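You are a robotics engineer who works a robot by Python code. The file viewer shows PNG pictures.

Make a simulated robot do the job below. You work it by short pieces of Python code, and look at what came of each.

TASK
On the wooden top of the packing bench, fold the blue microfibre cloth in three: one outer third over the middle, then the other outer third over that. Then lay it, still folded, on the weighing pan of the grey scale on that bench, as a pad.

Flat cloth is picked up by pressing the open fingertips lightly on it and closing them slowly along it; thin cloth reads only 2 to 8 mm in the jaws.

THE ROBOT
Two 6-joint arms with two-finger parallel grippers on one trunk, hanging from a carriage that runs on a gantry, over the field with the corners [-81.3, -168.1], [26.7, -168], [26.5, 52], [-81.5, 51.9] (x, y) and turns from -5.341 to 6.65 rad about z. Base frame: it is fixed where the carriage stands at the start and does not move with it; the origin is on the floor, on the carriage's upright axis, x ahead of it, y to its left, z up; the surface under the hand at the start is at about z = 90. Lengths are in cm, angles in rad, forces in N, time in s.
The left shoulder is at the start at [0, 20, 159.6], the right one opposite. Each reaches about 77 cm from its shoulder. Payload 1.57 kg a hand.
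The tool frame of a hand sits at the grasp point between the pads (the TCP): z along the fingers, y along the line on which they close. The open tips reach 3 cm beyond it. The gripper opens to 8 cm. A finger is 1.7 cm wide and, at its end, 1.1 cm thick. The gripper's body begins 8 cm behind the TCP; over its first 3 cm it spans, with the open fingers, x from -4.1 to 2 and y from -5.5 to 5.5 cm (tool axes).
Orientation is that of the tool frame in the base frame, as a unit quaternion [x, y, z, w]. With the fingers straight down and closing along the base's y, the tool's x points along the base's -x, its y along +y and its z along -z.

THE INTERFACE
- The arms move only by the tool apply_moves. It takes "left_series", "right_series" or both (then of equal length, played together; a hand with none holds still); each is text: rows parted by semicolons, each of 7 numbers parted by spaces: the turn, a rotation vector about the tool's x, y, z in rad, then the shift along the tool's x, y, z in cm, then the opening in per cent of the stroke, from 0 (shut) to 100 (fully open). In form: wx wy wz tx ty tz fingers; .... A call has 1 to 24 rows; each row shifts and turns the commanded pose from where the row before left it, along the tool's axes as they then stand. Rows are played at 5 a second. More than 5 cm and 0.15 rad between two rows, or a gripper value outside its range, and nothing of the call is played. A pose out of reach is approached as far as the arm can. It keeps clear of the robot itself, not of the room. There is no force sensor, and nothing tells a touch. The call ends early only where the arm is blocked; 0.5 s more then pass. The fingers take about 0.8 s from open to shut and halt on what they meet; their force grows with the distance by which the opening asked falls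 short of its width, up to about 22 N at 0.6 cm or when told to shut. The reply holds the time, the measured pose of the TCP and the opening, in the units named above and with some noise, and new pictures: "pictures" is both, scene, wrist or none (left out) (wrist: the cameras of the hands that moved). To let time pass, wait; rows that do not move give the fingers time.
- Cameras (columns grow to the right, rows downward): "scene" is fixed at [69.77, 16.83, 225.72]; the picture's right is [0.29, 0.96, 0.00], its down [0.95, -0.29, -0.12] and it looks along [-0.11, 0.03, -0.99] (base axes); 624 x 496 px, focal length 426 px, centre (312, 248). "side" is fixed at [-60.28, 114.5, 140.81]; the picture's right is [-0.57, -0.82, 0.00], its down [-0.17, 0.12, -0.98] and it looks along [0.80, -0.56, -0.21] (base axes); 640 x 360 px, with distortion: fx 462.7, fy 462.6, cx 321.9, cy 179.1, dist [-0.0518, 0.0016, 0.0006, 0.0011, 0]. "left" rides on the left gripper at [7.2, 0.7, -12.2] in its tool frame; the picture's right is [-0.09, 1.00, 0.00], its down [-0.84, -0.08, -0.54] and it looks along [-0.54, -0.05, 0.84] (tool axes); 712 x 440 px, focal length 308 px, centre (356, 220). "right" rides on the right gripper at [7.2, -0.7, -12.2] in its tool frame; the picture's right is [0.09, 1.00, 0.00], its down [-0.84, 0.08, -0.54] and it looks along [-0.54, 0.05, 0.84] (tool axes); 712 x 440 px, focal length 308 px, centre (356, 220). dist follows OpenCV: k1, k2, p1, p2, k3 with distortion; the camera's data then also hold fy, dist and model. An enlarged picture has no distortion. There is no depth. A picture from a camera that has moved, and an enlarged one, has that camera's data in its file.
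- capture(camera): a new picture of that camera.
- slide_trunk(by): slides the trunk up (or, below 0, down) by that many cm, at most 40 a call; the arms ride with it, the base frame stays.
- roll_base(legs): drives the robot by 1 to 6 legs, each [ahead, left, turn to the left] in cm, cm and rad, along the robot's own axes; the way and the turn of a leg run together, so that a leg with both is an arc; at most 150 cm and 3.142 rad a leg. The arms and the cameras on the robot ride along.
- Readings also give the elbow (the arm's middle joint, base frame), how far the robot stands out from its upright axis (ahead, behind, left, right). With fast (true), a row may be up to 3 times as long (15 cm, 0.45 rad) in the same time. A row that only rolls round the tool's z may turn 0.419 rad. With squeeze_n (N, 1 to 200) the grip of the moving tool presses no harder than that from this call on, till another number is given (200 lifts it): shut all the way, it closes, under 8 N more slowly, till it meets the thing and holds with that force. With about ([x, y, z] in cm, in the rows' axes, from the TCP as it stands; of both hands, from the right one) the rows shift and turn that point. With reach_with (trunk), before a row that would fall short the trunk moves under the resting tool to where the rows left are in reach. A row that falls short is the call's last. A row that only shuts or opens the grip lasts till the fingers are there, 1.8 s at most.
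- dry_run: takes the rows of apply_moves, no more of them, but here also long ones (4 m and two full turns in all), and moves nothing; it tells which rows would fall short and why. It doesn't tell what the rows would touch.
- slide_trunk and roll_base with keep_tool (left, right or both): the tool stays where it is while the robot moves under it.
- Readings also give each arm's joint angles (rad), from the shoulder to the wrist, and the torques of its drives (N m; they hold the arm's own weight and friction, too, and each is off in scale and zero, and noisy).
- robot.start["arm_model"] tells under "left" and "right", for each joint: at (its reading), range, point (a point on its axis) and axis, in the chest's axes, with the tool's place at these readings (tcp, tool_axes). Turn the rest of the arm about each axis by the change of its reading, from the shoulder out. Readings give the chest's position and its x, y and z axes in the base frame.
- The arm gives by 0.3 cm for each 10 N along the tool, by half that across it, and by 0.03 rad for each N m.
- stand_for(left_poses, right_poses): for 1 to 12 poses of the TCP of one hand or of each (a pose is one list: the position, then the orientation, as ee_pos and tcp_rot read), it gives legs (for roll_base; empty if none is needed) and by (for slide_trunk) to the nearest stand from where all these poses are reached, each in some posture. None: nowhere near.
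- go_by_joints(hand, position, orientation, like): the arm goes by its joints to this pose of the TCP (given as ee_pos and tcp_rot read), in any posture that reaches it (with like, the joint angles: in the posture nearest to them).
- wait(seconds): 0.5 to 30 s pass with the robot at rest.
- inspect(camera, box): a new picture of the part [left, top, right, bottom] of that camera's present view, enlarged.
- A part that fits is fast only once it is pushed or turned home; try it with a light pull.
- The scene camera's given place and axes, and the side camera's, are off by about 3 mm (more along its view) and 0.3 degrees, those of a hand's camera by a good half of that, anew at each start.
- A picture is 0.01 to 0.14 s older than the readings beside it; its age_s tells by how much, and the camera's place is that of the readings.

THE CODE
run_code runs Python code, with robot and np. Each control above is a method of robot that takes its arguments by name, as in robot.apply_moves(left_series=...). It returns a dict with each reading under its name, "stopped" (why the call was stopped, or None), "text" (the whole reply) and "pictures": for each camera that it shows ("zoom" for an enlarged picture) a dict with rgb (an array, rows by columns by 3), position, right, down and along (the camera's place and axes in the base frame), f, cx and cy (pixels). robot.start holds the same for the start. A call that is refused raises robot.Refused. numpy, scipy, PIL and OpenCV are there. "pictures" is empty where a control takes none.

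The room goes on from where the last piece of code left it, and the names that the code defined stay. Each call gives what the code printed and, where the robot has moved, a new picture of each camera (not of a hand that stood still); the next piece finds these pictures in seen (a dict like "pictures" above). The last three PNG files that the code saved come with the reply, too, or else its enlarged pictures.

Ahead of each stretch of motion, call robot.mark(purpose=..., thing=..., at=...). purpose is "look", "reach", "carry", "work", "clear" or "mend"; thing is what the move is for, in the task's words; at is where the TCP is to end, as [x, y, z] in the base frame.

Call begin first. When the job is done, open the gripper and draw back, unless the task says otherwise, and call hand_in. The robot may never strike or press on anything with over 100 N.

Request:
begin()

```text
The code runs in /workdir/runs/start0.
time: 0.0
left_ee_pos: [32.14, 19.96, 99.97]
left_tcp_rot: [-0.001, 0.969, 0.001, 0.249]
left_opening: 8.01
left_joint angles: [0.0, -0.127, 0.0, 1.433, 0.0, -0.806, 0.0]
left_joint torques: [0.09, 3.58, -0.04, 3.88, 0.01, 0.45, 0.0]
left_elbow: [-0.53, 19.9, 129.03]
right_ee_pos: [38.34, -10.24, 100.02]
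right_tcp_rot: [0.0, 1.0, 0.0, 0.0]
right_opening: 8.01
right_joint angles: [-0.25, 0.709, 0.0, 0.251, 0.0, -0.96, 0.25]
right_joint torques: [0.47, 8.18, 0.43, 4.27, -0.2, 0.06, -0.12]
right_elbow: [21.44, -14.56, 138.46]
trunk travel left (down, up): [-59.5, 4.1]
robot x, y, heading: [0.12, 0.02, -0.001]
stands out: [42.9, 9.4, 26.3, 27.6]
chest position: [0.09, 0.03, 159.62]
chest axes: [[1.0, 0.0, 0.0], [0.0, 1.0, 0.0], [0.0, 0.0, 1.0]]
at 0 s; pictures: scene, right, left, side
```

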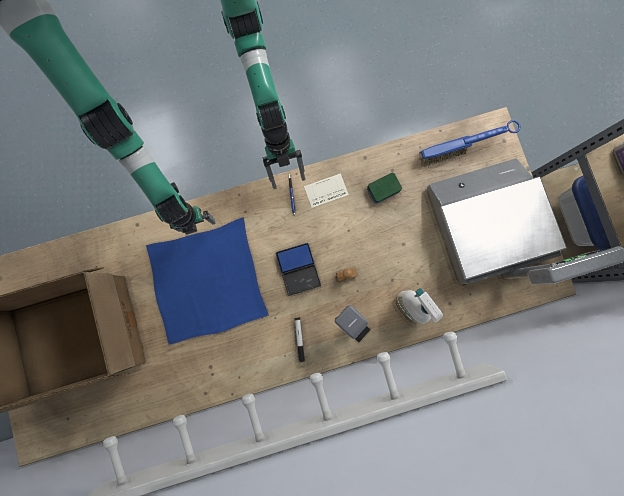

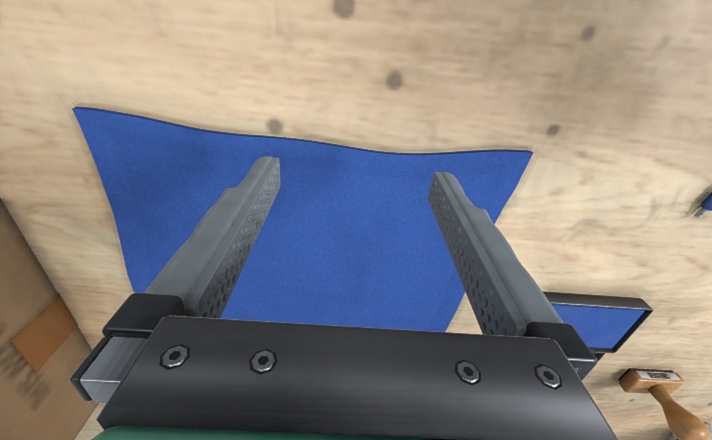

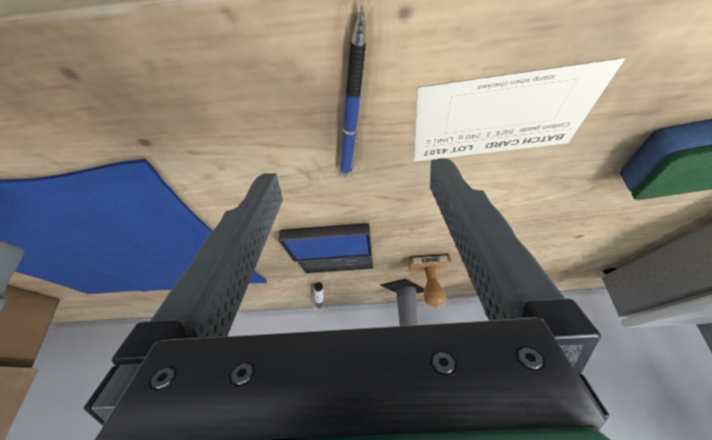

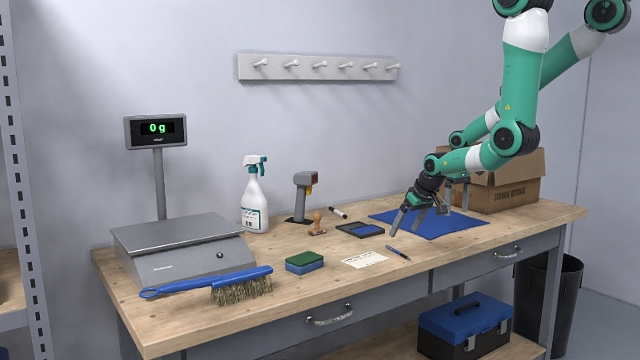

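```python
print(robot.start.keys())
for k,v in robot.start.items():
    if k not in('pictures','text'): print(k,v)
for k,p in robot.start['pictures'].items():
    print(k,{a:b for a,b in p.items() if a!='rgb'})
z1=robot.inspect(camera='scene',box=[120,195,300,355])
z2=robot.inspect(camera='scene',box=[410,130,624,310])
z3=robot.inspect(camera='side',box=[340,150,540,260])
```

```text
dict_keys(['stopped', 'text', 'time', 'left_ee_pos', 'left_tcp_rot', 'left_opening', 'left_joint angles', 'left_joint torques', 'left_elbow', 'right_ee_pos', 'right_tcp_rot', 'right_opening', 'right_joint angles', 'right_joint torques', 'right_elbow', 'trunk travel left (down, up)', 'robot x, y, heading', 'stands out', 'chest position', 'chest axes', 'pictures', 'arm_model'])
stopped None
time 0.0
left_ee_pos [32.14, 19.96, 99.97]
left_tcp_rot [-0.001, 0.969, 0.001, 0.249]
left_opening 8.01
left_joint angles [0.0, -0.127, 0.0, 1.433, 0.0, -0.806, 0.0]
left_joint torques [0.09, 3.58, -0.04, 3.88, 0.01, 0.45, 0.0]
left_elbow [-0.53, 19.9, 129.03]
right_ee_pos [38.34, -10.24, 100.02]
right_tcp_rot [0.0, 1.0, 0.0, 0.0]
right_opening 8.01
right_joint angles [-0.25, 0.709, 0.0, 0.251, 0.0, -0.96, 0.25]
right_joint torques [0.47, 8.18, 0.43, 4.27, -0.2, 0.06, -0.12]
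right_elbow [21.44, -14.56, 138.46]
trunk travel left (down, up) [-59.5, 4.1]
robot x, y, heading [0.12, 0.02, -0.001]
stands out [42.9, 9.4, 26.3, 27.6]
chest position [0.09, 0.03, 159.62]
chest axes [[1.0, 0.0, 0.0], [0.0, 1.0, 0.0], [0.0, 0.0, 1.0]]
arm_model {'left': {'at': [0.0, -0.12689, 0.0, 1.43361, 0.0, -0.80652, 0.0], 'range': [[-1.8675, 1.8675], [-1.15192, 2.16421], [0.0, 0.0], [0.03491, 2.56563], [-2.86234, 2.86234], [-0.95993, 2.00713], [-3.00197, 3.00197]], 'point': [[0.0, 19.96, 9.52], [0.0, 19.96, 0.0], [-1.15, 19.96, -9.01], [-0.52, 19.96, -30.47], [5.87, 19.96, -35.66], [21.3, 19.96, -39.83], [24.66, 19.96, -45.98]], 'axis': [[0.0, 0.0, 1.0], [0.0, -1.0, 0.0], [0.0, 0.0, 0.0], [0.0, -1.0, 0.0], [-0.9653, 0.0, 0.2612], [0.0001, -1.0, 0.0], [-0.4795, 0.0, 0.8776]], 'slides': [False, False, False, False, False, False, False], 'tcp': [32.09, 19.96, -59.58], 'tool_axes': [[-0.8776, 0.0, -0.4795], [0.0, 1.0, 0.0], [0.4795, 0.0, -0.8776]]}, 'right': {'at': [-0.24871, 0.7086, 0.0, 0.25133, 0.0, -0.95993, 0.24888], 'range': [[-1.8675, 1.8675], [-1.15192, 2.16421], [0.0, 0.0], [0.03491, 2.56563], [-2.86234, 2.86234], [-0.95993, 2.00713], [-3.00197, 3.00197]], 'point': [[0.0, -19.96, 9.52], [0.0, -19.96, 0.0], [5.73, -18.5, -6.9], [21.57, -14.48, -20.82], [25.68, -13.43, -27.87], [38.37, -10.21, -37.04], [38.38, -10.21, -44.04]], 'axis': [[0.0, 0.0, -1.0], [0.2462, -0.9692, 0.0], [0.0, 0.0, 0.0], [0.2462, -0.9692, 0.0], [0.794, 0.2017, -0.5735], [0.2462, -0.9692, 0.0001], [0.0001, 0.0, -1.0]], 'slides': [False, False, False, False, False, False, False], 'tcp': [38.38, -10.21, -59.54], 'tool_axes': [[-1.0, 0.0, -0.0001], [0.0, 1.0, 0.0], [0.0001, 0.0, -1.0]]}}
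scene {'position': array([ 69.77,  16.83, 225.72]), 'right': array([0.2882, 0.9576, 0.    ]), 'down': array([ 0.9507, -0.2861, -0.1198]), 'along': array([-0.1148,  0.0345, -0.9928]), 'f': 426.4, 'cx': 312.0, 'cy': 248.0, 'age_s': 0.129}
right {'position': array([ 31.34, -10.81, 112.36]), 'right': array([-9.190e-02,  9.958e-01,  5.000e-04]), 'down': array([0.8368, 0.0769, 0.5422]), 'along': array([ 0.5399,  0.0503, -0.8402]), 'f': 308.2, 'cx': 356.0, 'cy': 220.0, 'age_s': 0.102}
left {'position': array([ 19.98,  20.61, 107.18]), 'right': array([0.0813, 0.9958, 0.0435]), 'down': array([ 0.4745, -0.077 ,  0.877 ]), 'along': array([ 0.8766, -0.0507, -0.4787]), 'f': 308.2, 'cx': 356.0, 'cy': 220.0, 'age_s': 0.116}
side {'position': array([-60.28, 114.5 , 140.81]), 'right': array([-0.5691, -0.8223,  0.    ]), 'down': array([-0.1707,  0.1182, -0.9782]), 'along': array([ 0.8043, -0.5567, -0.2076]), 'f': 462.7, 'cx': 321.9, 'cy': 179.1, 'fy': 462.6, 'dist': array([-0.0518,  0.0016,  0.0006,  0.0011,  0.    ]), 'model': 'radial', 'age_s': 0.135}
at 0 s; pictures: 002_zoom.png, 003_zoom.png, 004_zoom.png
```

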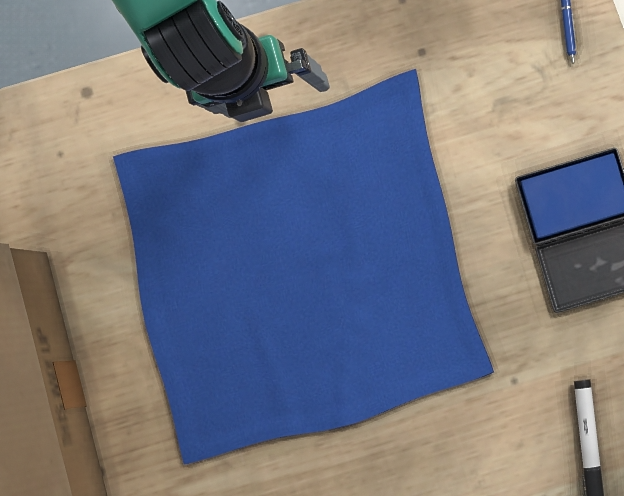

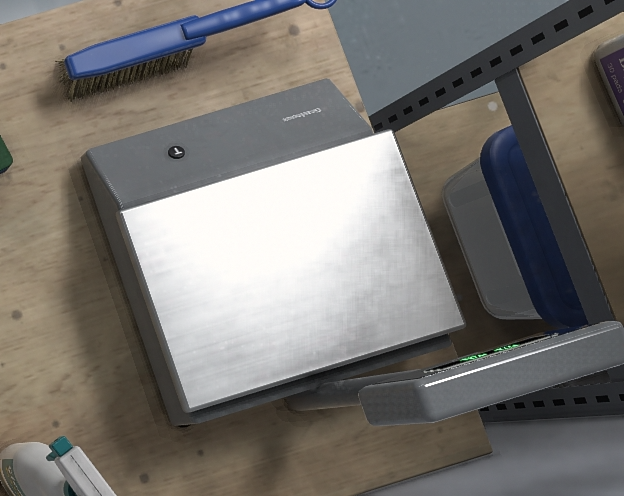

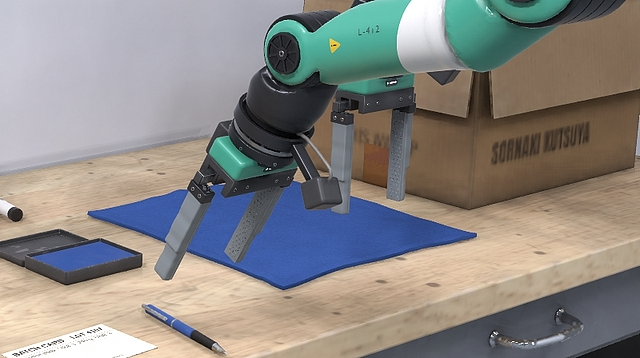

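```python
import cv2
from scipy.spatial.transform import Rotation as Rot
from PIL import Image
def ray(p,u,v):
    if 'dist' in p and p.get('dist') is not None:
        K=np.array([[p['f'],0,p['cx']],[0,p.get('fy',p['f']),p['cy']],[0,0,1]])
        x,y=cv2.undistortPoints(np.array([[[u,v]]],float),K,np.array(p['dist'],float))[0,0]
    else:
        x=(u-p['cx'])/p['f']; y=(v-p['cy'])/p.get('fy',p['f'])
    d=np.array(p['along'])+x*np.array(p['right'])+y*np.array(p['down'])
    return np.array(p['position'],float),d/np.linalg.norm(d)
def onz(p,u,v,z):
    o,d=ray(p,u,v); return o+d*(z-o[2])/d[2]
def tri(*obs):
    A=np.zeros((3,3));b=np.zeros(3);rs=[]
    for p,u,v in obs:
        o,d=ray(p,u,v);M=np.eye(3)-np.outer(d,d);A+=M;b+=M@o;rs.append((o,M))
    X=np.linalg.solve(A,b)
    return X.round(2),[round(float(np.linalg.norm(M@(X-o))),2) for o,M in rs]
def proj(p,X):
    d=np.array(X,float)-p['position'];z=d@p['along']
    x,y=d@p['right']/z,d@p['down']/z
    if 'dist' in p:
        k1,k2,p1,p2,k3=p['dist'];r2=x*x+y*y;k=1+k1*r2+k2*r2*r2
        x,y=x*k+2*p1*x*y+p2*(r2+2*x*x),y*k+p1*(r2+2*y*y)+2*p2*x*y
    return np.array([p['cx']+p['f']*x,p['cy']+p.get('fy',p['f'])*y])
S0=robot.start['pictures']
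Z1,Z2,Z3=[z['pictures']['zoom'] for z in (z1,z2,z3)]
print({a:b for a,b in Z1.items() if a!='rgb'})
print('near-left',tri((Z1,416,70),(Z3,282,288),(S0['right'],532,152),(S0['left'],145,159)))
print('near-right',tri((Z1,114,156),(Z3,477,235),(S0['right'],74,108)))
print('far-left',tri((Z1,493,372),(Z3,88,213),(S0['left'],266,281)))
for u,v in [(416,70),(114,156),(493,372),(184,464)]:
    print(onz(Z1,u,v,90.3))
z4=robot.inspect(camera='side',box=[90,190,290,310]); Z4=z4['pictures']['zoom']
z5=robot.inspect(camera='side',box=[90,100,410,280]); Z5=z5['pictures']['zoom']
```

```text
{'position': array([ 69.77,  16.83, 225.72]), 'right': array([0.2882, 0.9576, 0.    ]), 'down': array([ 0.9507, -0.2861, -0.1198]), 'along': array([-0.1148,  0.0345, -0.9928]), 'f': 1321.9, 'cx': 628.2, 'cy': 164.3, 'age_s': 0.129}
near-left (array([38.26,  3.12, 90.04]), [0.1, 0.35, 0.12, 0.44])
near-right (array([ 38.08, -29.29,  90.1 ]), [0.22, 0.36, 0.45])
far-left (array([70.49,  2.08, 90.05]), [0.22, 0.34, 0.52])
[38.27872312  3.23497816 90.3       ]
[ 37.98128661 -29.06263534  90.3       ]
[70.45270065  2.32004889 90.3       ]
[ 70.28748278 -29.92462553  90.3       ]
at 0 s; pictures: 005_zoom.png, 006_zoom.png
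```

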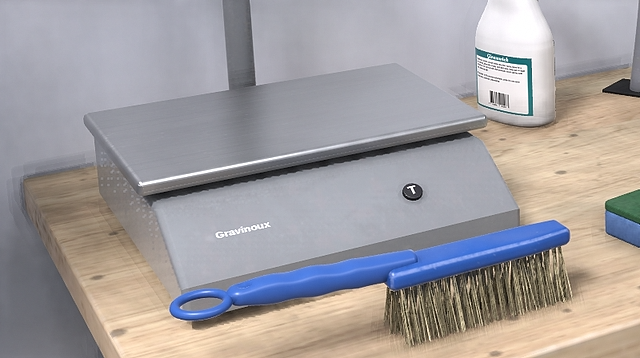

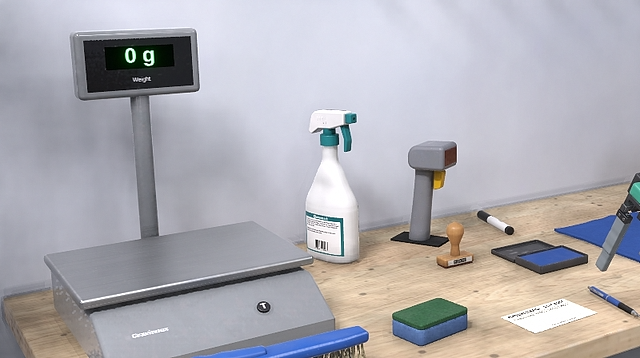

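```python
print('pan near-right',tri((Z2,120,211),(Z4,485,117)))
print('pan near-left',tri((Z2,391,130),(Z4,139,185)))
print('pan far-left',tri((Z2,464,326),(Z4,84,116)))
print('pan far-right',tri((Z2,188,410),(Z4,396,64)))
print('display', tri((Z2,427,384),(Z5,197,30)), tri((Z2,622,326),(Z5,73,33)))
print('bottle top', tri((S0['scene'],420,292),(Z5,356,115)))
print('scanner', tri((S0['scene'],350,322),(Z5,433,145)))
z6=robot.inspect(camera='scene',box=[0,240,200,420]); Z6=z6['pictures']['zoom']
z7=robot.inspect(camera='side',box=[420,120,600,230]); Z7=z7['pictures']['zoom']
for n,(u,v) in dict(ink1=(516,178),ink2=(555,314),marker=(582,382),pen=(573,64)).items(): print(n,onz(Z1,u,v,91))
for n,(u,v) in dict(e1=(0,255),e2=(508,107),e3=(577,293),e4=(20,465)).items(): print(n,onz(S0['scene'],u,v,90))
```

```text
pan near-right (array([54.33, 61.9 , 99.85]), [0.12, 0.12])
pan near-left (array([54.33, 93.31, 99.89]), [0.17, 0.17])
pan far-left (array([77.02, 93.39, 99.74]), [0.13, 0.13])
pan far-right (array([76.96, 61.84, 99.79]), [0.16, 0.16])
display (array([ 78.54,  69.03, 131.4 ]), [0.65, 0.65]) (array([ 78.88,  86.37, 131.39]), [0.1, 0.1])
bottle top (array([ 75.67,  43.41, 116.  ]), [0.49, 0.49])
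scanner (array([ 78.69,  25.15, 108.12]), [0.21, 0.21])
ink1 [52.23153727 10.08830362 91.        ]
ink2 [66.67819533 10.01256736 91.        ]
marker [73.98719347 10.69827893 91.        ]
pen [42.52092508 19.05141038 91.        ]
e1 [ 27.46579049 -74.70079991  90.        ]
e2 [27.52436    97.88721151 90.        ]
e3 [91.99438089 97.74527868 90.        ]
e4 [ 91.87923802 -81.9386367   90.        ]
at 0 s; pictures: 007_zoom.png, 008_zoom.png
```

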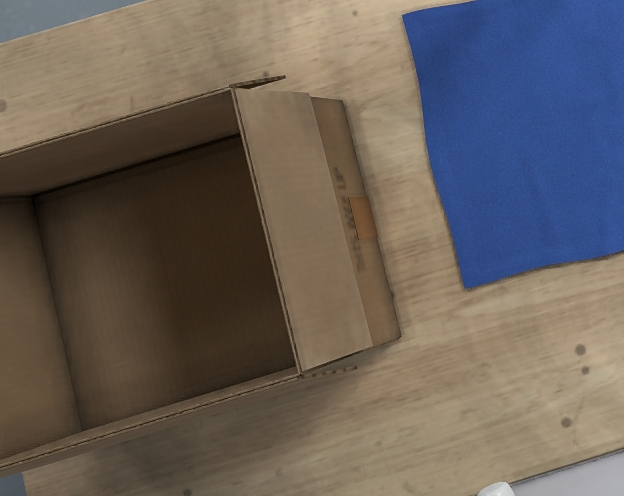

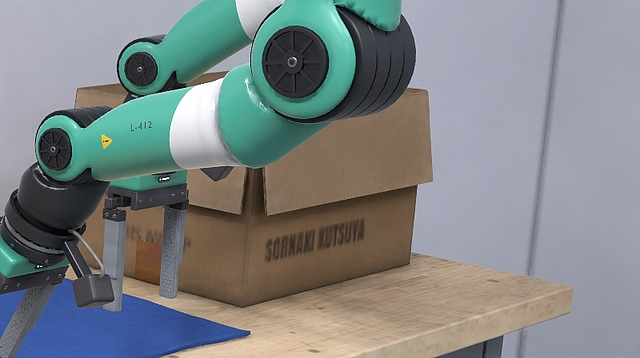

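```python
print('box bottom near-left',tri((Z6,343,100),(Z7,245,306)))
print('flap low corner',tri((Z6,309,93),(Z7,241,214)))
print('front flap low corner',tri((Z6,285,77),(Z7,266,215)))
print('box bottom far',onz(Z6,400,337,90))
print('box top', tri((Z6,300,375),(Z7,76,88)))
for z in (108,110,112): print(z,onz(Z6,232,87,z),onz(Z6,300,375,z),onz(Z6,372,346,z-10))
AM=robot.start['arm_model']
def fk(hand,q):
    m=AM[hand];R=np.eye(3);t=np.zeros(3);pts=[]
    for i in range(7):
        p=np.array(m['point'][i]);pts.append(R@p+t)
        a=np.array(m['axis'][i])
        if np.linalg.norm(a)<.5: continue
        Ri=Rot.from_rotvec(a/np.linalg.norm(a)*(q[i]-m['at'][i])).as_matrix()
        t=t+R@(p-Ri@p);R=R@Ri
    return R@np.array(m['tcp'])+t,R@np.array(m['tool_axes']).T,pts
from scipy.optimize import least_squares
IDX=[0,1,3,4,5,6]
def ik(hand,pos,Rm,base=(0,0,0),zc=159.6,q0=None):
    Rb=Rot.from_euler('z',base[2]).as_matrix()
    p=Rb.T@(np.array(pos,float)-[base[0],base[1],zc]);Rt=Rb.T@Rm
    rg=np.array(AM[hand]['range'])[IDX]
    def f(x):
        q=np.zeros(7);q[IDX]=x;a,b,_=fk(hand,q)
        return np.r_[a-p,20*Rot.from_matrix(b@Rt.T).as_rotvec()]
    x0=np.clip(np.array(q0 if q0 is not None else AM[hand]['at'])[IDX],rg[:,0]+1e-3,rg[:,1]-1e-3)
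    r=least_squares(f,x0,bounds=(rg[:,0],rg[:,1]))
    q=np.zeros(7);q[IDX]=r.x
    return q,float(np.linalg.norm(r.fun))
RD=np.array([[-1,0,0],[0,1,0],[0,0,-1.]])
def ori(yaw=0,pitch=0,roll=0):
    # yaw about z first; then tilt: pitch>0 fingers point toward +x ; roll>0 fingers point toward +y
    return Rot.from_euler('x',roll).as_matrix()@Rot.from_euler('y',-pitch).as_matrix()@Rot.from_euler('z',yaw).as_matrix()@RD
for zc in (163.5,159.6,155,150):
  for pitch in (-0.6,-0.3,0,0.3,0.6):
    ok=[]
    for x in range(0,66,3):
        Rm=ori(0,pitch);tip=np.array([x,16,90.]);q,e=ik('left',tip-3*Rm[:,2],Rm,zc=zc)
        if e<0.05: ok.append(x)
    print(zc,pitch,(ok[0],ok[-1]) if ok else None)
z8=robot.inspect(camera='scene',box=[500,90,624,300]); Z8=z8['pictures']['zoom']
z9=robot.inspect(camera='right',box=[40,70,340,250]); Z9=z9['pictures']['zoom']
```

```text
box bottom near-left (array([ 45.54, -38.26,  89.76]), [0.01, 0.01])
flap low corner (array([ 45.93, -36.74, 101.45]), [0.09, 0.09])
front flap low corner (array([ 43.67, -38.63, 101.55]), [0.22, 0.22])
box bottom far [ 73.38704821 -38.36881884  90.        ]
box top (array([ 73.65, -38.29, 113.47]), [0.32, 0.32])
108 [ 44.30809528 -41.22614015 108.        ] [ 73.60706058 -41.25188856 108.        ] [ 73.22236791 -38.18259981  98.        ]
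110 [ 44.74067946 -40.2397973  110.        ] [ 73.54187097 -40.26510825 110.        ] [ 73.1683064 -37.3211435 100.       ]
112 [ 45.17326364 -39.25345445 112.        ] [ 73.47668136 -39.27832795 112.        ] [ 73.1142449  -36.45968719 102.        ]
163.5 -0.6 None
163.5 -0.3 (15, 15)
163.5 0 (0, 24)
163.5 0.3 (0, 30)
163.5 0.6 (3, 27)
159.6 -0.6 None
159.6 -0.3 None
159.6 0 (0, 30)
159.6 0.3 (0, 36)
159.6 0.6 (0, 36)
155 -0.6 None
155 -0.3 None
155 0 None
155 0.3 (0, 42)
155 0.6 (0, 45)
150 -0.6 None
150 -0.3 None
150 0 None
150 0.3 (0, 48)
150 0.6 (0, 51)
at 0 s; pictures: 009_zoom.png, 010_zoom.png
```

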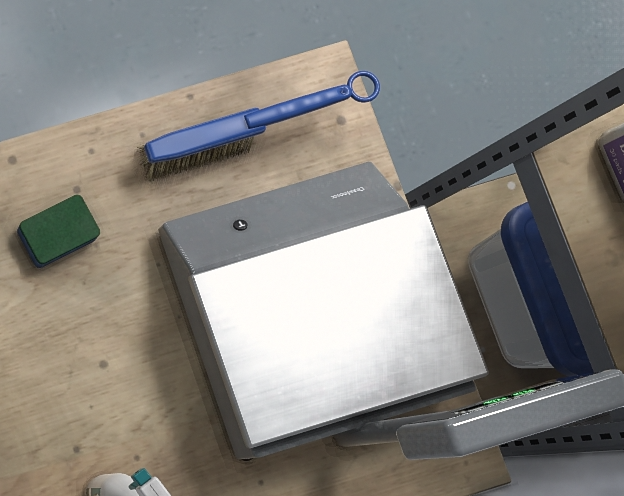

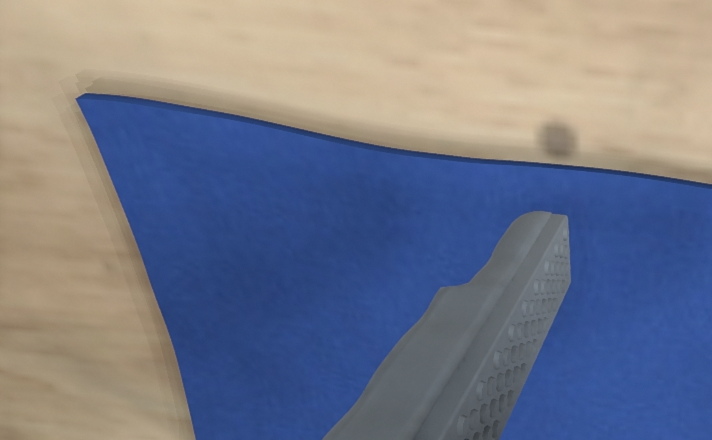

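```python
def minpitch(x,zc,zt=90,y=16):
    for pitch in np.arange(-0.4,1.2,0.04):
        Rm=ori(0,pitch);tip=np.array([x,y,zt]);q,e=ik('left',tip-3*Rm[:,2],Rm,zc=zc,q0=[0,0.4,0,0.6,0,-0.8,0])
        if e<0.05: return round(pitch,2),round(q[3],2)
    return None
for zc in (162,159.6,157,155,153,151,149,146):
    print(zc,[(x,minpitch(x,zc)) for x in (12,22,28,33,38,42,44,46)])
```

```text
162 [(12, (np.float64(-0.0), np.float64(1.21))), (22, (np.float64(-0.16), np.float64(0.51))), (28, (np.float64(0.04), np.float64(0.46))), (33, (np.float64(0.28), np.float64(0.25))), (38, None), (42, None), (44, None), (46, None)]
159.6 [(12, (np.float64(0.12), np.float64(1.42))), (22, (np.float64(0.16), np.float64(1.22))), (28, (np.float64(-0.12), np.float64(0.25))), (33, (np.float64(0.08), np.float64(0.39))), (38, (np.float64(0.4), np.float64(0.37))), (42, None), (44, None), (46, None)]
157 [(12, (np.float64(0.2), np.float64(1.59))), (22, (np.float64(0.24), np.float64(1.42))), (28, (np.float64(0.24), np.float64(1.25))), (33, (np.float64(0.2), np.float64(0.99))), (38, (np.float64(0.16), np.float64(0.43))), (42, (np.float64(0.4), np.float64(0.31))), (44, None), (46, None)]
155 [(12, (np.float64(0.24), np.float64(1.7))), (22, (np.float64(0.32), np.float64(1.55))), (28, (np.float64(0.32), np.float64(1.4))), (33, (np.float64(0.32), np.float64(1.23))), (38, (np.float64(0.04), np.float64(0.25))), (42, (np.float64(0.24), np.float64(0.39))), (44, (np.float64(0.36), np.float64(0.34))), (46, None)]
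153 [(12, (np.float64(0.32), np.float64(1.79))), (22, (np.float64(0.36), np.float64(1.67))), (28, (np.float64(0.4), np.float64(1.53))), (33, (np.float64(0.4), np.float64(1.38))), (38, (np.float64(0.36), np.float64(1.15))), (42, (np.float64(0.16), np.float64(0.53))), (44, (np.float64(0.24), np.float64(0.43))), (46, (np.float64(0.36), np.float64(0.43)))]
151 [(12, (np.float64(0.68), np.float64(1.66))), (22, (np.float64(0.44), np.float64(1.76))), (28, (np.float64(0.44), np.float64(1.64))), (33, (np.float64(0.44), np.float64(1.5))), (38, (np.float64(0.44), np.float64(1.32))), (42, (np.float64(0.4), np.float64(1.1))), (44, (np.float64(0.16), np.float64(0.49))), (46, (np.float64(0.24), np.float64(0.4)))]
149 [(12, (np.float64(0.72), np.float64(1.73))), (22, (np.float64(0.48), np.float64(1.86))), (28, (np.float64(0.52), np.float64(1.74))), (33, (np.float64(0.52), np.float64(1.62))), (38, (np.float64(0.52), np.float64(1.45))), (42, (np.float64(-0.0), np.float64(0.03))), (44, (np.float64(0.08), np.float64(0.03))), (46, (np.float64(0.16), np.float64(0.4)))]
146 [(12, (np.float64(0.72), np.float64(1.89))), (22, (np.float64(0.56), np.float64(1.98))), (28, (np.float64(0.56), np.float64(1.88))), (33, (np.float64(0.6), np.float64(1.76))), (38, (np.float64(0.6), np.float64(1.61))), (42, (np.float64(0.6), np.float64(1.46))), (44, (np.float64(0.56), np.float64(1.37))), (46, (np.float64(0.56), np.float64(1.27)))]
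at 0 s; pictures: none, as the robot has not moved
```

```python
def bluemask(rgb):
    a=rgb.astype(int);return ((a[...,2]-a[...,0]>35)&(a[...,2]-a[...,1]>20)).astype(np.uint8)
def outline(p,z,seed=None):
    m=bluemask(p['rgb']);cs,_=cv2.findContours(m,cv2.RETR_EXTERNAL,cv2.CHAIN_APPROX_NONE)
    c=max(cs,key=cv2.contourArea)[:,0]
    return np.array([onz(p,u,v,z) for u,v in c])
O=outline(Z1,90.1)
for y in np.arange(2,-30,-3.):
    s=O[np.abs(O[:,1]-y)<0.15];print(y,s[:,0].min().round(2),s[:,0].max().round(2))
for x in np.arange(40,70,4.):
    s=O[np.abs(O[:,0]-x)<0.15];print('x',x,s[:,1].min().round(2),s[:,1].max().round(2))
OR=outline(S0['right'],90.1)
for y in np.arange(2,-30,-3.):
    s=OR[np.abs(OR[:,1]-y)<0.15];print('R',y,s[:,0].min().round(2) if len(s) else None)

from scipy.spatial.transform import Slerp
from scipy.interpolate import CubicSpline, PchipInterpolator
CMD={}
def sync(r,hands=('left','right')):
    for h in hands: CMD[h]=(np.array(r[h+'_ee_pos'],float),Rot.from_quat(r[h+'_tcp_rot']).as_matrix())
sync(robot.start)
def tip2tcp(tip,Rm): return np.array(tip,float)-3*Rm[:,2]
def rows_for(hand,poses):
    p,R=CMD[hand];out=[]
    for P,Rm,op in poses:
        w=Rot.from_matrix(R.T@Rm).as_rotvec();t=R.T@(np.array(P)-p)
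        out.append(' '.join('%.4f'%v for v in (*w,*t))+' %.1f'%np.clip(op/8*100,0,100));p,R=np.array(P,float),Rm
    return '; '.join(out)
def show(r):
    print('t',r['time'],'stopped',r['stopped'],'base',r['robot x, y, heading'],'chest z',r['chest position'][2])
    for h in('left','right'):
        P=np.array(r[h+'_ee_pos']);R=Rot.from_quat(r[h+'_tcp_rot']).as_matrix()
        print(h,'tcp',P,'tip',(P+3*R[:,2]).round(2),'z',R[:,2].round(3),'y',R[:,1].round(3),'open',r[h+'_opening'],'err',(P-CMD[h][0]).round(2),Rot.from_matrix(R@CMD[h][1].T).as_rotvec().round(3))
        print('   q',r[h+'_joint angles'],'tau',r[h+'_joint torques'])
def play(L=None,R=None,dry=False,**kw):
    a={}
    if L: a['left_series']=rows_for('left',L)
    if R: a['right_series']=rows_for('right',R)
    if dry:
        r=robot.dry_run(**a);print(r['text']);return r
    r=robot.apply_moves(**a,**kw)
    if L: CMD['left']=(np.array(L[-1][0],float),L[-1][1])
    if R: CMD['right']=(np.array(R[-1][0],float),R[-1][1])
    show(r);return r
def ease(n):
    s=np.arange(1,n+1)/n
    return 0.5*s+0.5*(1-np.cos(np.pi*s))/2
def line(hand,tip,Rm,o0,o1,n,start=None):
    p,R=start if start else CMD[hand];t0=p+3*R[:,2];sl=Slerp([0,1],Rot.from_matrix([R,Rm]));out=[]
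    for s in ease(n):
        Rs=sl(min(s,1)).as_matrix();out.append((tip2tcp(t0+(np.array(tip)-t0)*s,Rs),Rs,o0+(o1-o0)*s))
    return out
H=-np.pi/2
L=line('left',[39.5,-1.5,96],ori(H,0.5),8,4.2,15);R=line('right',[39.5,-24.5,96],ori(H,0.5),8,4.2,15)
play(L,R,dry=True)
```

```text
2.0 38.11 70.43
-1.0 38.42 70.61
-4.0 38.93 70.63
-7.0 39.17 70.77
-10.0 39.08 71.11
-13.0 38.82 71.28
-16.0 38.8 71.01
-19.0 38.77 70.59
-22.0 38.65 70.32
-25.0 38.16 70.31
-28.0 37.93 70.33
x 40.0 -29.22 2.96
x 44.0 -29.19 2.5
x 48.0 -29.46 2.29
x 52.0 -30.05 2.26
x 56.0 -30.31 1.98
x 60.0 -30.13 1.71
x 64.0 -29.94 1.72
x 68.0 -30.01 2.13
R 2.0 38.39
R -1.0 38.66
R -4.0 39.17
R -7.0 39.38
R -10.0 39.28
R -13.0 39.07
R -16.0 38.98
R -19.0 39.02
R -22.0 38.86
R -25.0 38.43
R -28.0 38.16
right hand would fall short: row 2, 3, 4, 5, 6, 7, 8, 9, 11 (row 2: joint 3 at its end (1 is at the shoulder); short by 0.7 cm and 0.07 rad; another posture of the arm reaches the last pose; with reach_with the robot looks for a place from which the rows are in reach)
at 0 s; pictures: scene, side
```

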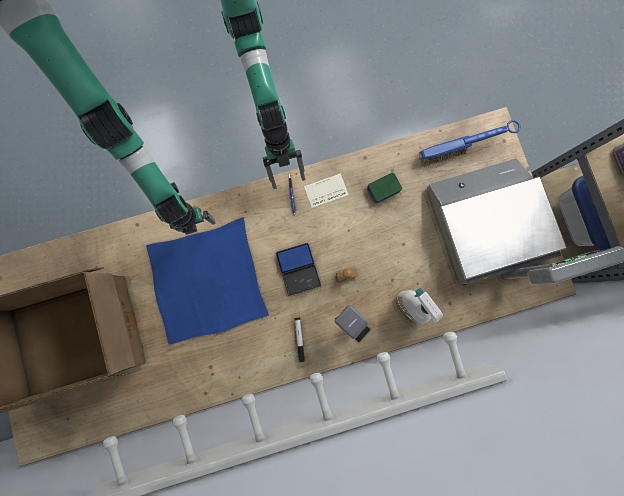

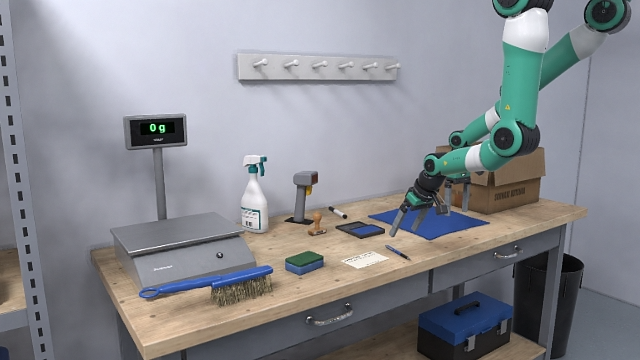

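```python
za=robot.inspect(camera='right',box=[60,80,260,200])['pictures']['zoom']
zb=robot.inspect(camera='right',box=[270,100,470,220])['pictures']['zoom']
zc_=robot.inspect(camera='left',box=[60,130,200,220])['pictures']['zoom']
def edge_sub(p,cols):
    a=p['rgb'].astype(float);s=a[...,0]-a[...,2];out=[]
    for u in cols:
        c=s[:,u];i=np.argmax(c<-10)
        if i>0: v=i-1+(c[i-1]+10)/(c[i-1]-c[i]);out.append(onz(p,u,v,90))
    return np.array(out)
E=np.vstack([edge_sub(za,range(70,712,1)),edge_sub(zb,range(40,712,1))])
for e in E[::25]: print(e[:2].round(2),end=' ')
```

```text
[ 38.09 -29.53] [ 38.08 -29.06] [ 38.09 -28.59] [ 38.11 -28.12] [ 38.15 -27.66] [ 38.19 -27.2 ] [ 38.23 -26.73] [ 38.28 -26.27] [ 38.32 -25.8 ] [ 38.37 -25.33] [ 38.43 -24.86] [ 38.5  -24.39] [ 38.57 -23.92] [ 38.64 -23.45] [ 38.71 -22.97] [ 38.77 -22.49] [ 38.83 -22.01] [ 38.88 -21.52] [ 38.93 -21.03] [ 38.96 -20.53] [ 38.97 -20.03] [ 38.99 -19.53] [ 39.   -19.03] [ 39.01 -18.53] [ 39.   -18.02] [ 38.99 -17.51] [ 38.97 -15.45] [ 38.98 -14.94] [ 38.99 -14.42] [ 39.   -13.91] [ 39.03 -13.39] [ 39.05 -12.87] [ 39.09 -12.35] [ 39.13 -11.83] [ 39.17 -11.3 ] [ 39.21 -10.77] [ 39.26 -10.24] [39.3  -9.71] [39.33 -9.17] [39.36 -8.64] [39.38 -8.1 ] [39.39 -7.56] [39.37 -7.03] [39.36 -6.49] [39.32 -5.96] [39.28 -5.43] [39.23 -4.9 ] [39.16 -4.38] [39.09 -3.85] [39.01 -3.33] [38.93 -2.81] [38.85 -2.29] [38.76 -1.77]
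at 0 s; pictures: 013_zoom.png, 014_zoom.png, 015_zoom.png
```

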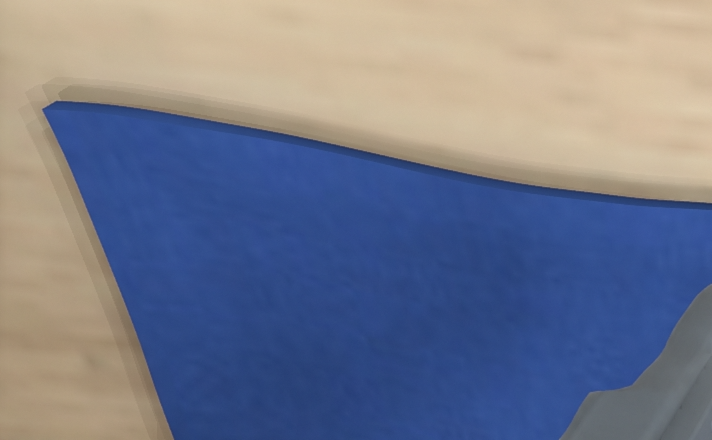

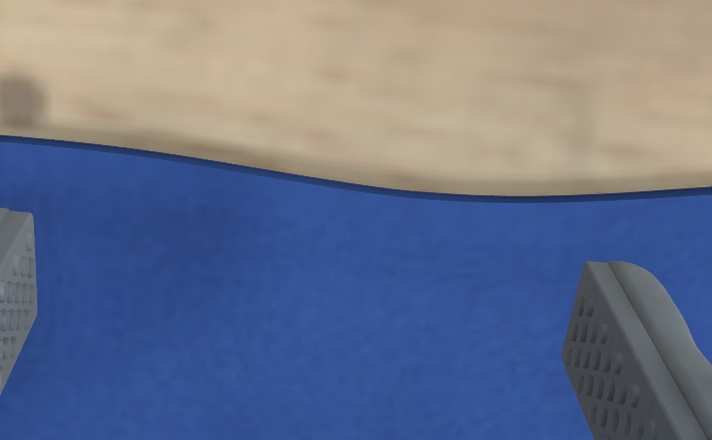

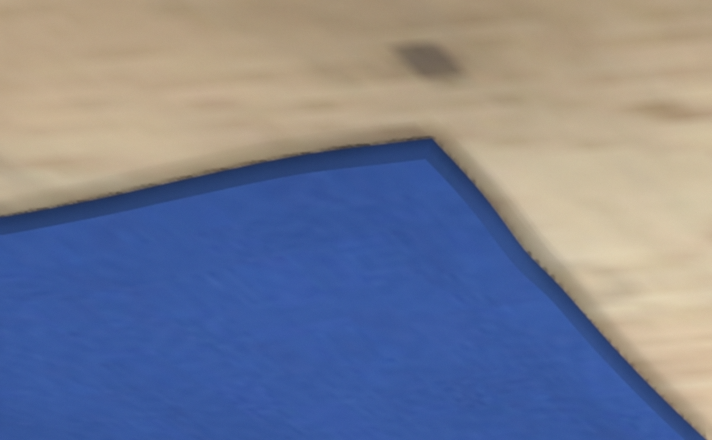

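```python
print('knot',tri((S0['right'],553,130),(S0['left'],145,142),(Z1,421,52)))
print('knot',tri((S0['right'],588,33),(S0['left'],70,73)))
print('card',tri((S0['left'],415,161),(Z5,501,316)))
robot.mark(purpose='reach',thing='blue microfibre cloth, near edge',at=[41.4,-24.7,93])
r=robot.roll_base(legs=[[12.0,-13.3,0]])
sync(r);show(r)
```

```text
knot (array([36.52,  4.06, 90.06]), [0.12, 0.19, 0.17])
knot (array([30.56,  3.51, 90.08]), [0.09, 0.09])
card (array([53.68, 27.28, 81.97]), [1.31, 1.31])
t 1.7 stopped None base [12.32, -13.46, -0.002] chest z 159.69
left tcp [44.34  6.7  99.93] tip [45.78  6.7  97.3 ] z [ 0.48   0.    -0.877] y [0. 1. 0.] open 8.01 err [0. 0. 0.] [0. 0. 0.]
   q [0.0, -0.127, 0.0, 1.433, 0.0, -0.806, 0.0] tau [0.45, 3.44, 0.08, 3.99, 0.05, 0.54, -0.01]
right tcp [ 50.69 -23.42  99.99] tip [ 50.69 -23.42  96.99] z [ 0.  0. -1.] y [0.002 1.    0.   ] open 8.01 err [0. 0. 0.] [0. 0. 0.]
   q [-0.248, 0.709, 0.0, 0.251, 0.0, -0.96, 0.248] tau [0.61, 8.05, 0.61, 4.54, -0.25, 0.15, -0.06]
at 2 s; pictures: scene, right, left, side
```

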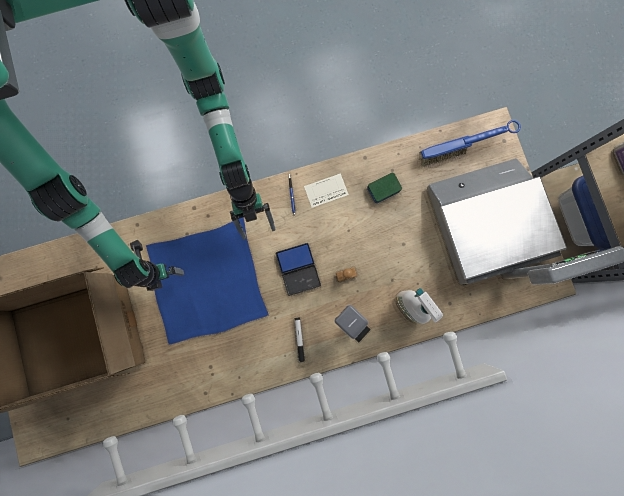

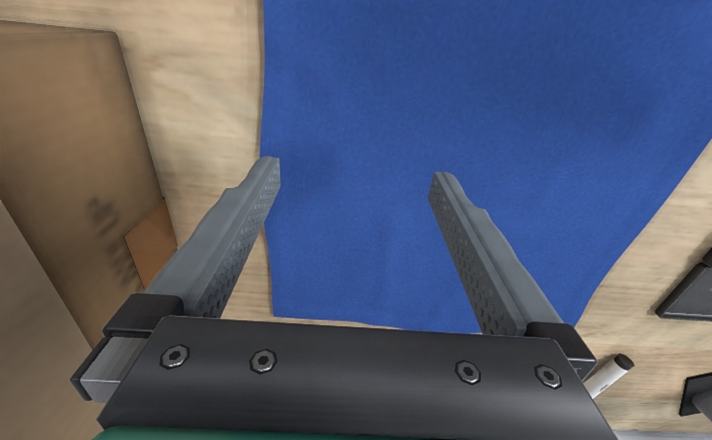

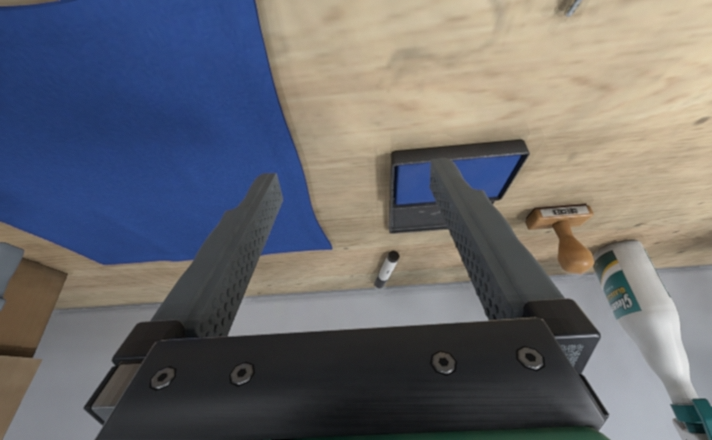

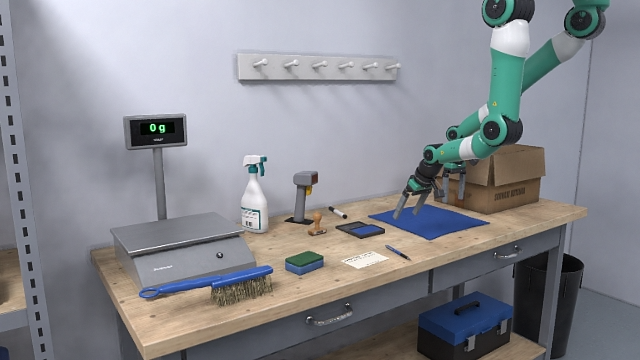

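```python
ST={}
def upd(r): ST['base']=r['robot x, y, heading'];ST['zc']=r['chest position'][2];ST['q']={h:r[h+'_joint angles'] for h in('left','right')};ST['r']=r
upd(r)
def check(hand,poses,base=None,zc=None):
    q=np.array(ST['q'][hand],float);out=[]
    for P,Rm,o in poses:
        q0=q.copy();q0[3]=max(q0[3],0.5)
        q,e=ik(hand,P,Rm,base or ST['base'],zc or ST['zc'],q0)
        out.append((round(e,2),*q[IDX].round(2)))
    print(hand);print(np.array(out))
def spline(keys,n,eased=True):
    # keys: rows of x,y,z(tip),yaw,pitch,roll,open ; spaced by weighted path length
    K=np.array(keys,float);w=np.array([1,1,1,12,20,20,0.3])
    d=np.r_[0,np.cumsum(np.linalg.norm(np.diff(K,axis=0)*w,axis=1)+1e-3)];f=PchipInterpolator(d/d[-1],K)
    ss=ease(n) if eased else np.arange(1,n+1)/n
    return [mk(*f(s)) for s in ss]
def mk(x,y,z,yaw,pitch,roll,o):
    Rm=ori(yaw,pitch,roll);return (tip2tcp([x,y,z],Rm),Rm,o)
def steps(hand,poses):
    p,R=CMD[hand];m=[0,0]
    for P,Rm,o in poses:
        m=[max(m[0],np.linalg.norm(P-p)),max(m[1],Rot.from_matrix(R.T@Rm).magnitude())];p,R=P,Rm
    return np.round(m,3)
L=spline([[45.78,6.7,97.3,0,0.5,0,8],[43,1.5,94.8,H/2,0.33,0,6.5],[41.55,-1.9,91.8,H,0.12,0,5]],15)
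R=spline([[50.69,-23.42,96.99,0,0,0,8],[48.6,-23.8,96.2,H*.2,0.17,0,7.5],[44,-24.5,94.2,H*.65,0.25,0,6],[41.2,-24.9,91.8,H,0.12,0,5]],15)
np.set_printoptions(suppress=True,linewidth=160)
check('left',L);check('right',R);print(steps('left',L),steps('right',R))
L2=[mk(41.55,-1.9,z,H,p,0,5) for z,p in((91.2,.07),(90.6,.03),(90.2,0.0))];R2=[mk(41.2,-24.9,z,H,p,0,5) for z,p in((91.2,.07),(90.6,.03),(90.2,0.0))]
check('left',L2);check('right',R2)
play(L+L2,R+R2,dry=True)
```

```text
left
[[ 0.   -0.01 -0.13  1.42 -0.01 -0.81 -0.04]
 [ 0.   -0.04 -0.13  1.42 -0.02 -0.82 -0.08]
 [ 0.   -0.07 -0.12  1.41 -0.04 -0.84 -0.13]
 [ 0.   -0.1  -0.12  1.4  -0.06 -0.86 -0.2 ]
 [ 0.   -0.14 -0.11  1.39 -0.07 -0.88 -0.27]
 [ 0.   -0.17 -0.09  1.37 -0.08 -0.9  -0.36]
 [ 0.   -0.2  -0.07  1.34 -0.09 -0.93 -0.46]
 [ 0.   -0.23 -0.05  1.31 -0.09 -0.95 -0.57]
 [ 0.12 -0.25 -0.03  1.27 -0.09 -0.96 -0.68]
 [ 0.35 -0.27  0.    1.21 -0.08 -0.96 -0.79]
 [ 0.53 -0.28  0.03  1.16 -0.07 -0.96 -0.9 ]
 [ 0.66 -0.29  0.06  1.1  -0.07 -0.96 -1.  ]
 [ 0.73 -0.3   0.09  1.04 -0.06 -0.96 -1.1 ]
 [ 0.75 -0.31  0.12  0.99 -0.05 -0.96 -1.17]
 [ 0.73 -0.31  0.15  0.94 -0.04 -0.96 -1.24]]
right
[[ 0.45 -0.26  0.67  0.31 -0.01 -0.96  0.32]
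 [ 1.1  -0.27  0.61  0.4  -0.03 -0.96  0.4 ]
 [ 1.64 -0.28  0.51  0.55 -0.04 -0.96  0.49]
 [ 1.8  -0.29  0.38  0.76 -0.06 -0.96  0.6 ]
 [ 1.71 -0.3   0.29  0.89 -0.07 -0.96  0.73]
 [ 1.49 -0.31  0.22  0.99 -0.08 -0.96  0.87]
 [ 1.21 -0.32  0.16  1.06 -0.09 -0.96  1.03]
 [ 0.92 -0.33  0.12  1.1  -0.09 -0.96  1.19]
 [ 0.65 -0.34  0.09  1.13 -0.1  -0.96  1.34]
 [ 0.47 -0.34  0.07  1.14 -0.1  -0.96  1.48]
 [ 0.45 -0.34  0.07  1.12 -0.09 -0.96  1.6 ]
 [ 0.52 -0.34  0.08  1.09 -0.08 -0.96  1.71]
 [ 0.63 -0.33  0.1   1.04 -0.07 -0.96  1.79]
 [ 0.72 -0.32  0.12  1.   -0.06 -0.96  1.86]
 [ 0.78 -0.32  0.14  0.95 -0.05 -0.96  1.91]]
[0.934 0.138] [1.107 0.149]
left
[[ 0.6  -0.3   0.23  0.81 -0.03 -0.96 -1.26]
 [ 0.18 -0.29  0.29  0.7  -0.01 -0.96 -1.28]
 [ 0.   -0.28  0.35  0.59 -0.   -0.94 -1.29]]
right
[[ 0.67 -0.31  0.22  0.82 -0.03 -0.96  1.89]
 [ 0.27 -0.3   0.28  0.71 -0.01 -0.96  1.87]
 [ 0.   -0.29  0.33  0.62  0.   -0.95  1.86]]
left hand would fall short: row 9, 11, 13 (row 9: joint 5 at its end (1 is at the shoulder); short by 0.4 cm and 0.07 rad; another posture of the arm reaches the last pose; with reach_with the robot looks for a place from which the rows are in reach)
right hand would fall short: row 1, 2, 3, 4, 5, 6, 7, 8, 9, 14, 16, 17, 18 (row 1: joint 5 at its end (1 is at the shoulder); short by 0.4 cm and 0.052 rad; another posture of the arm reaches the last pose; with reach_with the robot looks for a place from which the rows are in reach)
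at 2 s; pictures: scene, side
```

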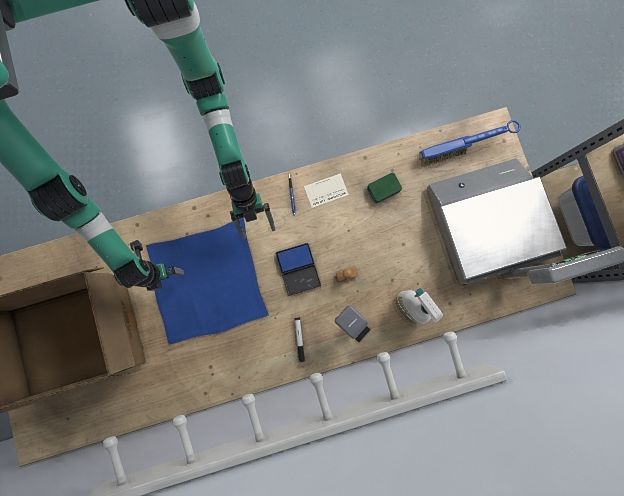

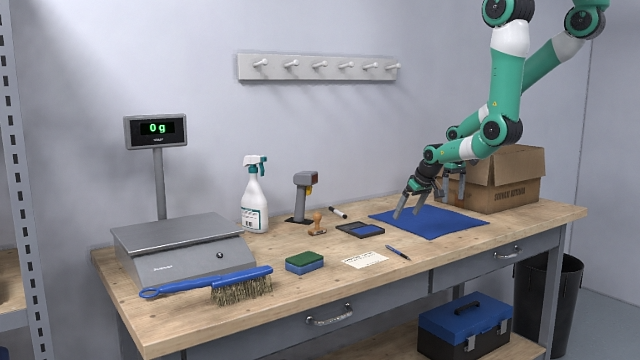

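```python
import copy
def ikfree(hand,P,Rm,base,zc):
    # analytic planar model: returns elbow, wrist pitch (no limits)
    Rb=Rot.from_euler('z',base[2]).as_matrix();a=Rb.T@Rm[:,2]
    W=Rb.T@(np.array(P)-[base[0],base[1],zc])-22.5*a-[0,19.96 if hand=='left' else -19.96,0]
    r=np.hypot(W[0],W[1]);h=-W[2];d=np.hypot(r,h);l1,l2=30.474,23.743
    c=(d*d-l1*l1-l2*l2)/(2*l1*l2)
    if c>1: return None
    b=np.arccos(c);th=np.arctan2(r,h)-np.arctan2(l2*np.sin(b),l1+l2*np.cos(b))
    fa=th+b+(1.3065-1.1656)
    u=np.array([W[0]/r*np.sin(fa),W[1]/r*np.sin(fa),-np.cos(fa)])
    return b+0.251,-np.arccos(u@a),th-0.11
print(ikfree('right',*mk(41.2,-24.9,90.2,H,0,0,5)[:2],ST['base'],ST['zc']))
for zc in (159.7,160.3,160.7):
    print('zc',zc)
    for z in (94,93,92,91.5,91,90.5,90.2,89.9):
        s=''
        for p in np.arange(-0.06,0.4,0.03):
            k=ikfree('right',*mk(41.2,-24.9,z,H,p,0,5)[:2],ST['base'],zc)
            s+='  --- ' if k is None else ' %5.2f'%k[1]
        print(z,s)
```

```text
(np.float64(0.616160185844369), np.float64(-0.9472287402693154), np.float64(0.3311685544249463))
zc 159.7
94  -1.25 -1.24 -1.22 -1.21 -1.19 -1.16 -1.14 -1.11 -1.09 -1.06 -1.02 -0.99 -0.96 -0.92 -0.89 -0.85
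93  -1.18 -1.17 -1.16 -1.15 -1.13 -1.11 -1.09 -1.06 -1.03 -1.00 -0.97 -0.94 -0.91 -0.87 -0.84 -0.80
92  -1.10 -1.10 -1.10 -1.09 -1.07 -1.05 -1.03 -1.01 -0.98 -0.95 -0.92 -0.89 -0.86 -0.82 -0.79 -0.75
91.5  -1.06 -1.06 -1.06 -1.05 -1.04 -1.02 -1.00 -0.98 -0.95 -0.92 -0.89 -0.86 -0.83 -0.80 -0.76 -0.72
91  -1.01 -1.02 -1.02 -1.02 -1.00 -0.99 -0.97 -0.95 -0.92 -0.89 -0.86 -0.83 -0.80 -0.77 -0.73 -0.70
90.5  -0.93 -0.97 -0.98 -0.97 -0.97 -0.95 -0.93 -0.91 -0.89 -0.86 -0.83 -0.80 -0.77 -0.74 -0.70 -0.67
90.2   ---  -0.93 -0.95 -0.95 -0.94 -0.93 -0.91 -0.89 -0.87 -0.84 -0.82 -0.79 -0.75 -0.72 -0.69 -0.65
89.9   ---  -0.88 -0.91 -0.92 -0.92 -0.91 -0.89 -0.87 -0.85 -0.82 -0.80 -0.77 -0.73 -0.70 -0.67 -0.63
zc 160.3
94  -1.21 -1.20 -1.19 -1.17 -1.15 -1.13 -1.11 -1.08 -1.06 -1.03 -0.99 -0.96 -0.93 -0.89 -0.86 -0.82
93  -1.14 -1.13 -1.12 -1.11 -1.10 -1.08 -1.05 -1.03 -1.00 -0.97 -0.94 -0.91 -0.88 -0.84 -0.81 -0.77
92  -1.05 -1.06 -1.05 -1.04 -1.03 -1.01 -0.99 -0.97 -0.94 -0.92 -0.89 -0.86 -0.82 -0.79 -0.75 -0.72
91.5  -0.99 -1.01 -1.01 -1.01 -1.00 -0.98 -0.96 -0.94 -0.91 -0.89 -0.86 -0.83 -0.80 -0.76 -0.73 -0.69
91  -0.91 -0.95 -0.97 -0.97 -0.96 -0.94 -0.93 -0.91 -0.88 -0.86 -0.83 -0.80 -0.77 -0.73 -0.70 -0.66
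90.5   ---  -0.88 -0.91 -0.92 -0.92 -0.91 -0.89 -0.87 -0.85 -0.82 -0.80 -0.77 -0.73 -0.70 -0.67 -0.63
90.2   ---   ---  -0.87 -0.89 -0.89 -0.88 -0.87 -0.85 -0.83 -0.80 -0.78 -0.75 -0.72 -0.68 -0.65 -0.61
89.9   ---   ---  -0.81 -0.85 -0.86 -0.85 -0.84 -0.83 -0.81 -0.78 -0.76 -0.73 -0.70 -0.66 -0.63 -0.60
zc 160.7
94  -1.18 -1.17 -1.16 -1.15 -1.13 -1.11 -1.09 -1.06 -1.03 -1.00 -0.97 -0.94 -0.91 -0.87 -0.84 -0.80
93  -1.10 -1.10 -1.10 -1.09 -1.07 -1.05 -1.03 -1.01 -0.98 -0.95 -0.92 -0.89 -0.86 -0.82 -0.79 -0.75
92  -1.01 -1.02 -1.02 -1.02 -1.00 -0.99 -0.97 -0.95 -0.92 -0.89 -0.86 -0.83 -0.80 -0.77 -0.73 -0.70
91.5  -0.93 -0.97 -0.98 -0.97 -0.97 -0.95 -0.93 -0.91 -0.89 -0.86 -0.83 -0.80 -0.77 -0.74 -0.70 -0.67
91   ---  -0.90 -0.92 -0.93 -0.93 -0.91 -0.90 -0.88 -0.86 -0.83 -0.80 -0.77 -0.74 -0.71 -0.67 -0.64
90.5   ---   ---  -0.85 -0.88 -0.88 -0.87 -0.86 -0.84 -0.82 -0.80 -0.77 -0.74 -0.71 -0.68 -0.64 -0.61
90.2   ---   ---  -0.78 -0.84 -0.85 -0.84 -0.83 -0.82 -0.80 -0.77 -0.75 -0.72 -0.69 -0.66 -0.62 -0.59
89.9   ---   ---   ---  -0.78 -0.81 -0.81 -0.81 -0.79 -0.77 -0.75 -0.73 -0.70 -0.67 -0.64 -0.60 -0.57
at 2 s; pictures: none, as the robot has not moved
```

```python
robot.mark(purpose='reach',thing='blue microfibre cloth, near edge',at=[41.2,-24.9,93.2])
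r=robot.slide_trunk(by=0.65);sync(r);upd(r);show(r)
def fkw(hand,q,base=None,zc=None):
    base=base or ST['base'];zc=zc or ST['zc'];Rb=Rot.from_euler('z',base[2]).as_matrix();a,b,_=fk(hand,q)
    return Rb@a+[base[0],base[1],zc],Rb@b
def jpath(hand,goal,o0,n):
    qa=np.array(ST['q'][hand],float);q0=qa.copy();q0[3]=max(q0[3],.6)
    qa,_=ik(hand,*CMD[hand],ST['base'],ST['zc'],qa)
    qb,e=ik(hand,goal[0],goal[1],ST['base'],ST['zc'],q0);print('ik',e,qb.round(2))
    return [(*fkw(hand,qa+(qb-qa)*s),o0+(goal[2]-o0)*s) for s in ease(n)]
def tips(P): return np.array([p+3*R[:,2] for p,R,o in P]).round(1)
L=jpath('left',mk(41.55,-1.9,91.5,H,0.18,0,5),8,15);R=jpath('right',mk(41.2,-24.9,91.5,H,0.18,0,5),8,15)
print(np.c_[tips(L),tips(R)],steps('left',L),steps('right',R))
d=play(L,R,dry=True)
if 'short' not in d['text']:
    r=play(L,R);upd(r)
```

```text
t 2.4 stopped None base [12.35, -13.5, -0.002] chest z 160.05
left tcp [ 44.52   6.71 100.71] tip [45.96  6.71 98.08] z [ 0.48   0.    -0.877] y [0. 1. 0.] open 8.01 err [0. 0. 0.] [0. 0. 0.]
   q [0.0, -0.129, 0.0, 1.442, 0.0, -0.813, 0.0] tau [0.1, 3.13, 0.14, 4.18, -0.02, 0.38, -0.01]
right tcp [ 50.82 -23.44 100.67] tip [ 50.81 -23.43  97.67] z [-0.002  0.002 -1.   ] y [0.002 1.    0.002] open 8.01 err [0. 0. 0.] [0. 0. 0.]
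   q [-0.25, 0.71, 0.0, 0.251, 0.0, -0.965, 0.25] tau [0.67, 8.66, 0.61, 4.1, -0.21, -0.06, -0.11]
ik 4.4854486833193407e-13 [-0.33  0.11  0.    0.99 -0.07 -0.93 -1.2 ]
ik 4.8418482303424416e-14 [-0.34  0.1   0.    1.   -0.07 -0.93  1.95]
[[ 45.9   6.3  97.7  50.5 -23.4  97.3]
 [ 45.8   5.8  97.3  50.2 -23.4  96.7]
 [ 45.6   5.3  96.8  49.8 -23.4  96.1]
 [ 45.4   4.6  96.2  49.2 -23.5  95.4]
 [ 45.1   3.9  95.6  48.6 -23.5  94.8]
 [ 44.8   3.1  95.   47.9 -23.6  94.1]
 [ 44.5   2.4  94.4  47.1 -23.7  93.5]
 [ 44.1   1.6  93.9  46.2 -23.8  92.9]
 [ 43.7   0.9  93.4  45.4 -24.   92.5]
 [ 43.2   0.3  92.9  44.5 -24.1  92.1]
 [ 42.8  -0.3  92.5  43.7 -24.3  91.9]
 [ 42.4  -0.8  92.2  42.9 -24.5  91.7]
 [ 42.1  -1.3  91.9  42.2 -24.6  91.6]
 [ 41.8  -1.6  91.7  41.7 -24.8  91.5]
 [ 41.6  -1.9  91.5  41.2 -24.9  91.5]] [0.979 0.137] [1.052 0.135]
right hand would fall short: row 7, 8, 9, 10, 11, 12, 13, 14, 15 (row 7: joint 3 at its end (1 is at the shoulder); short by 1.1 cm and 0.14 rad; another posture of the arm reaches the last pose; with reach_with the robot looks for a place from which the rows are in reach)
at 2 s; pictures: scene, right, left, side
```

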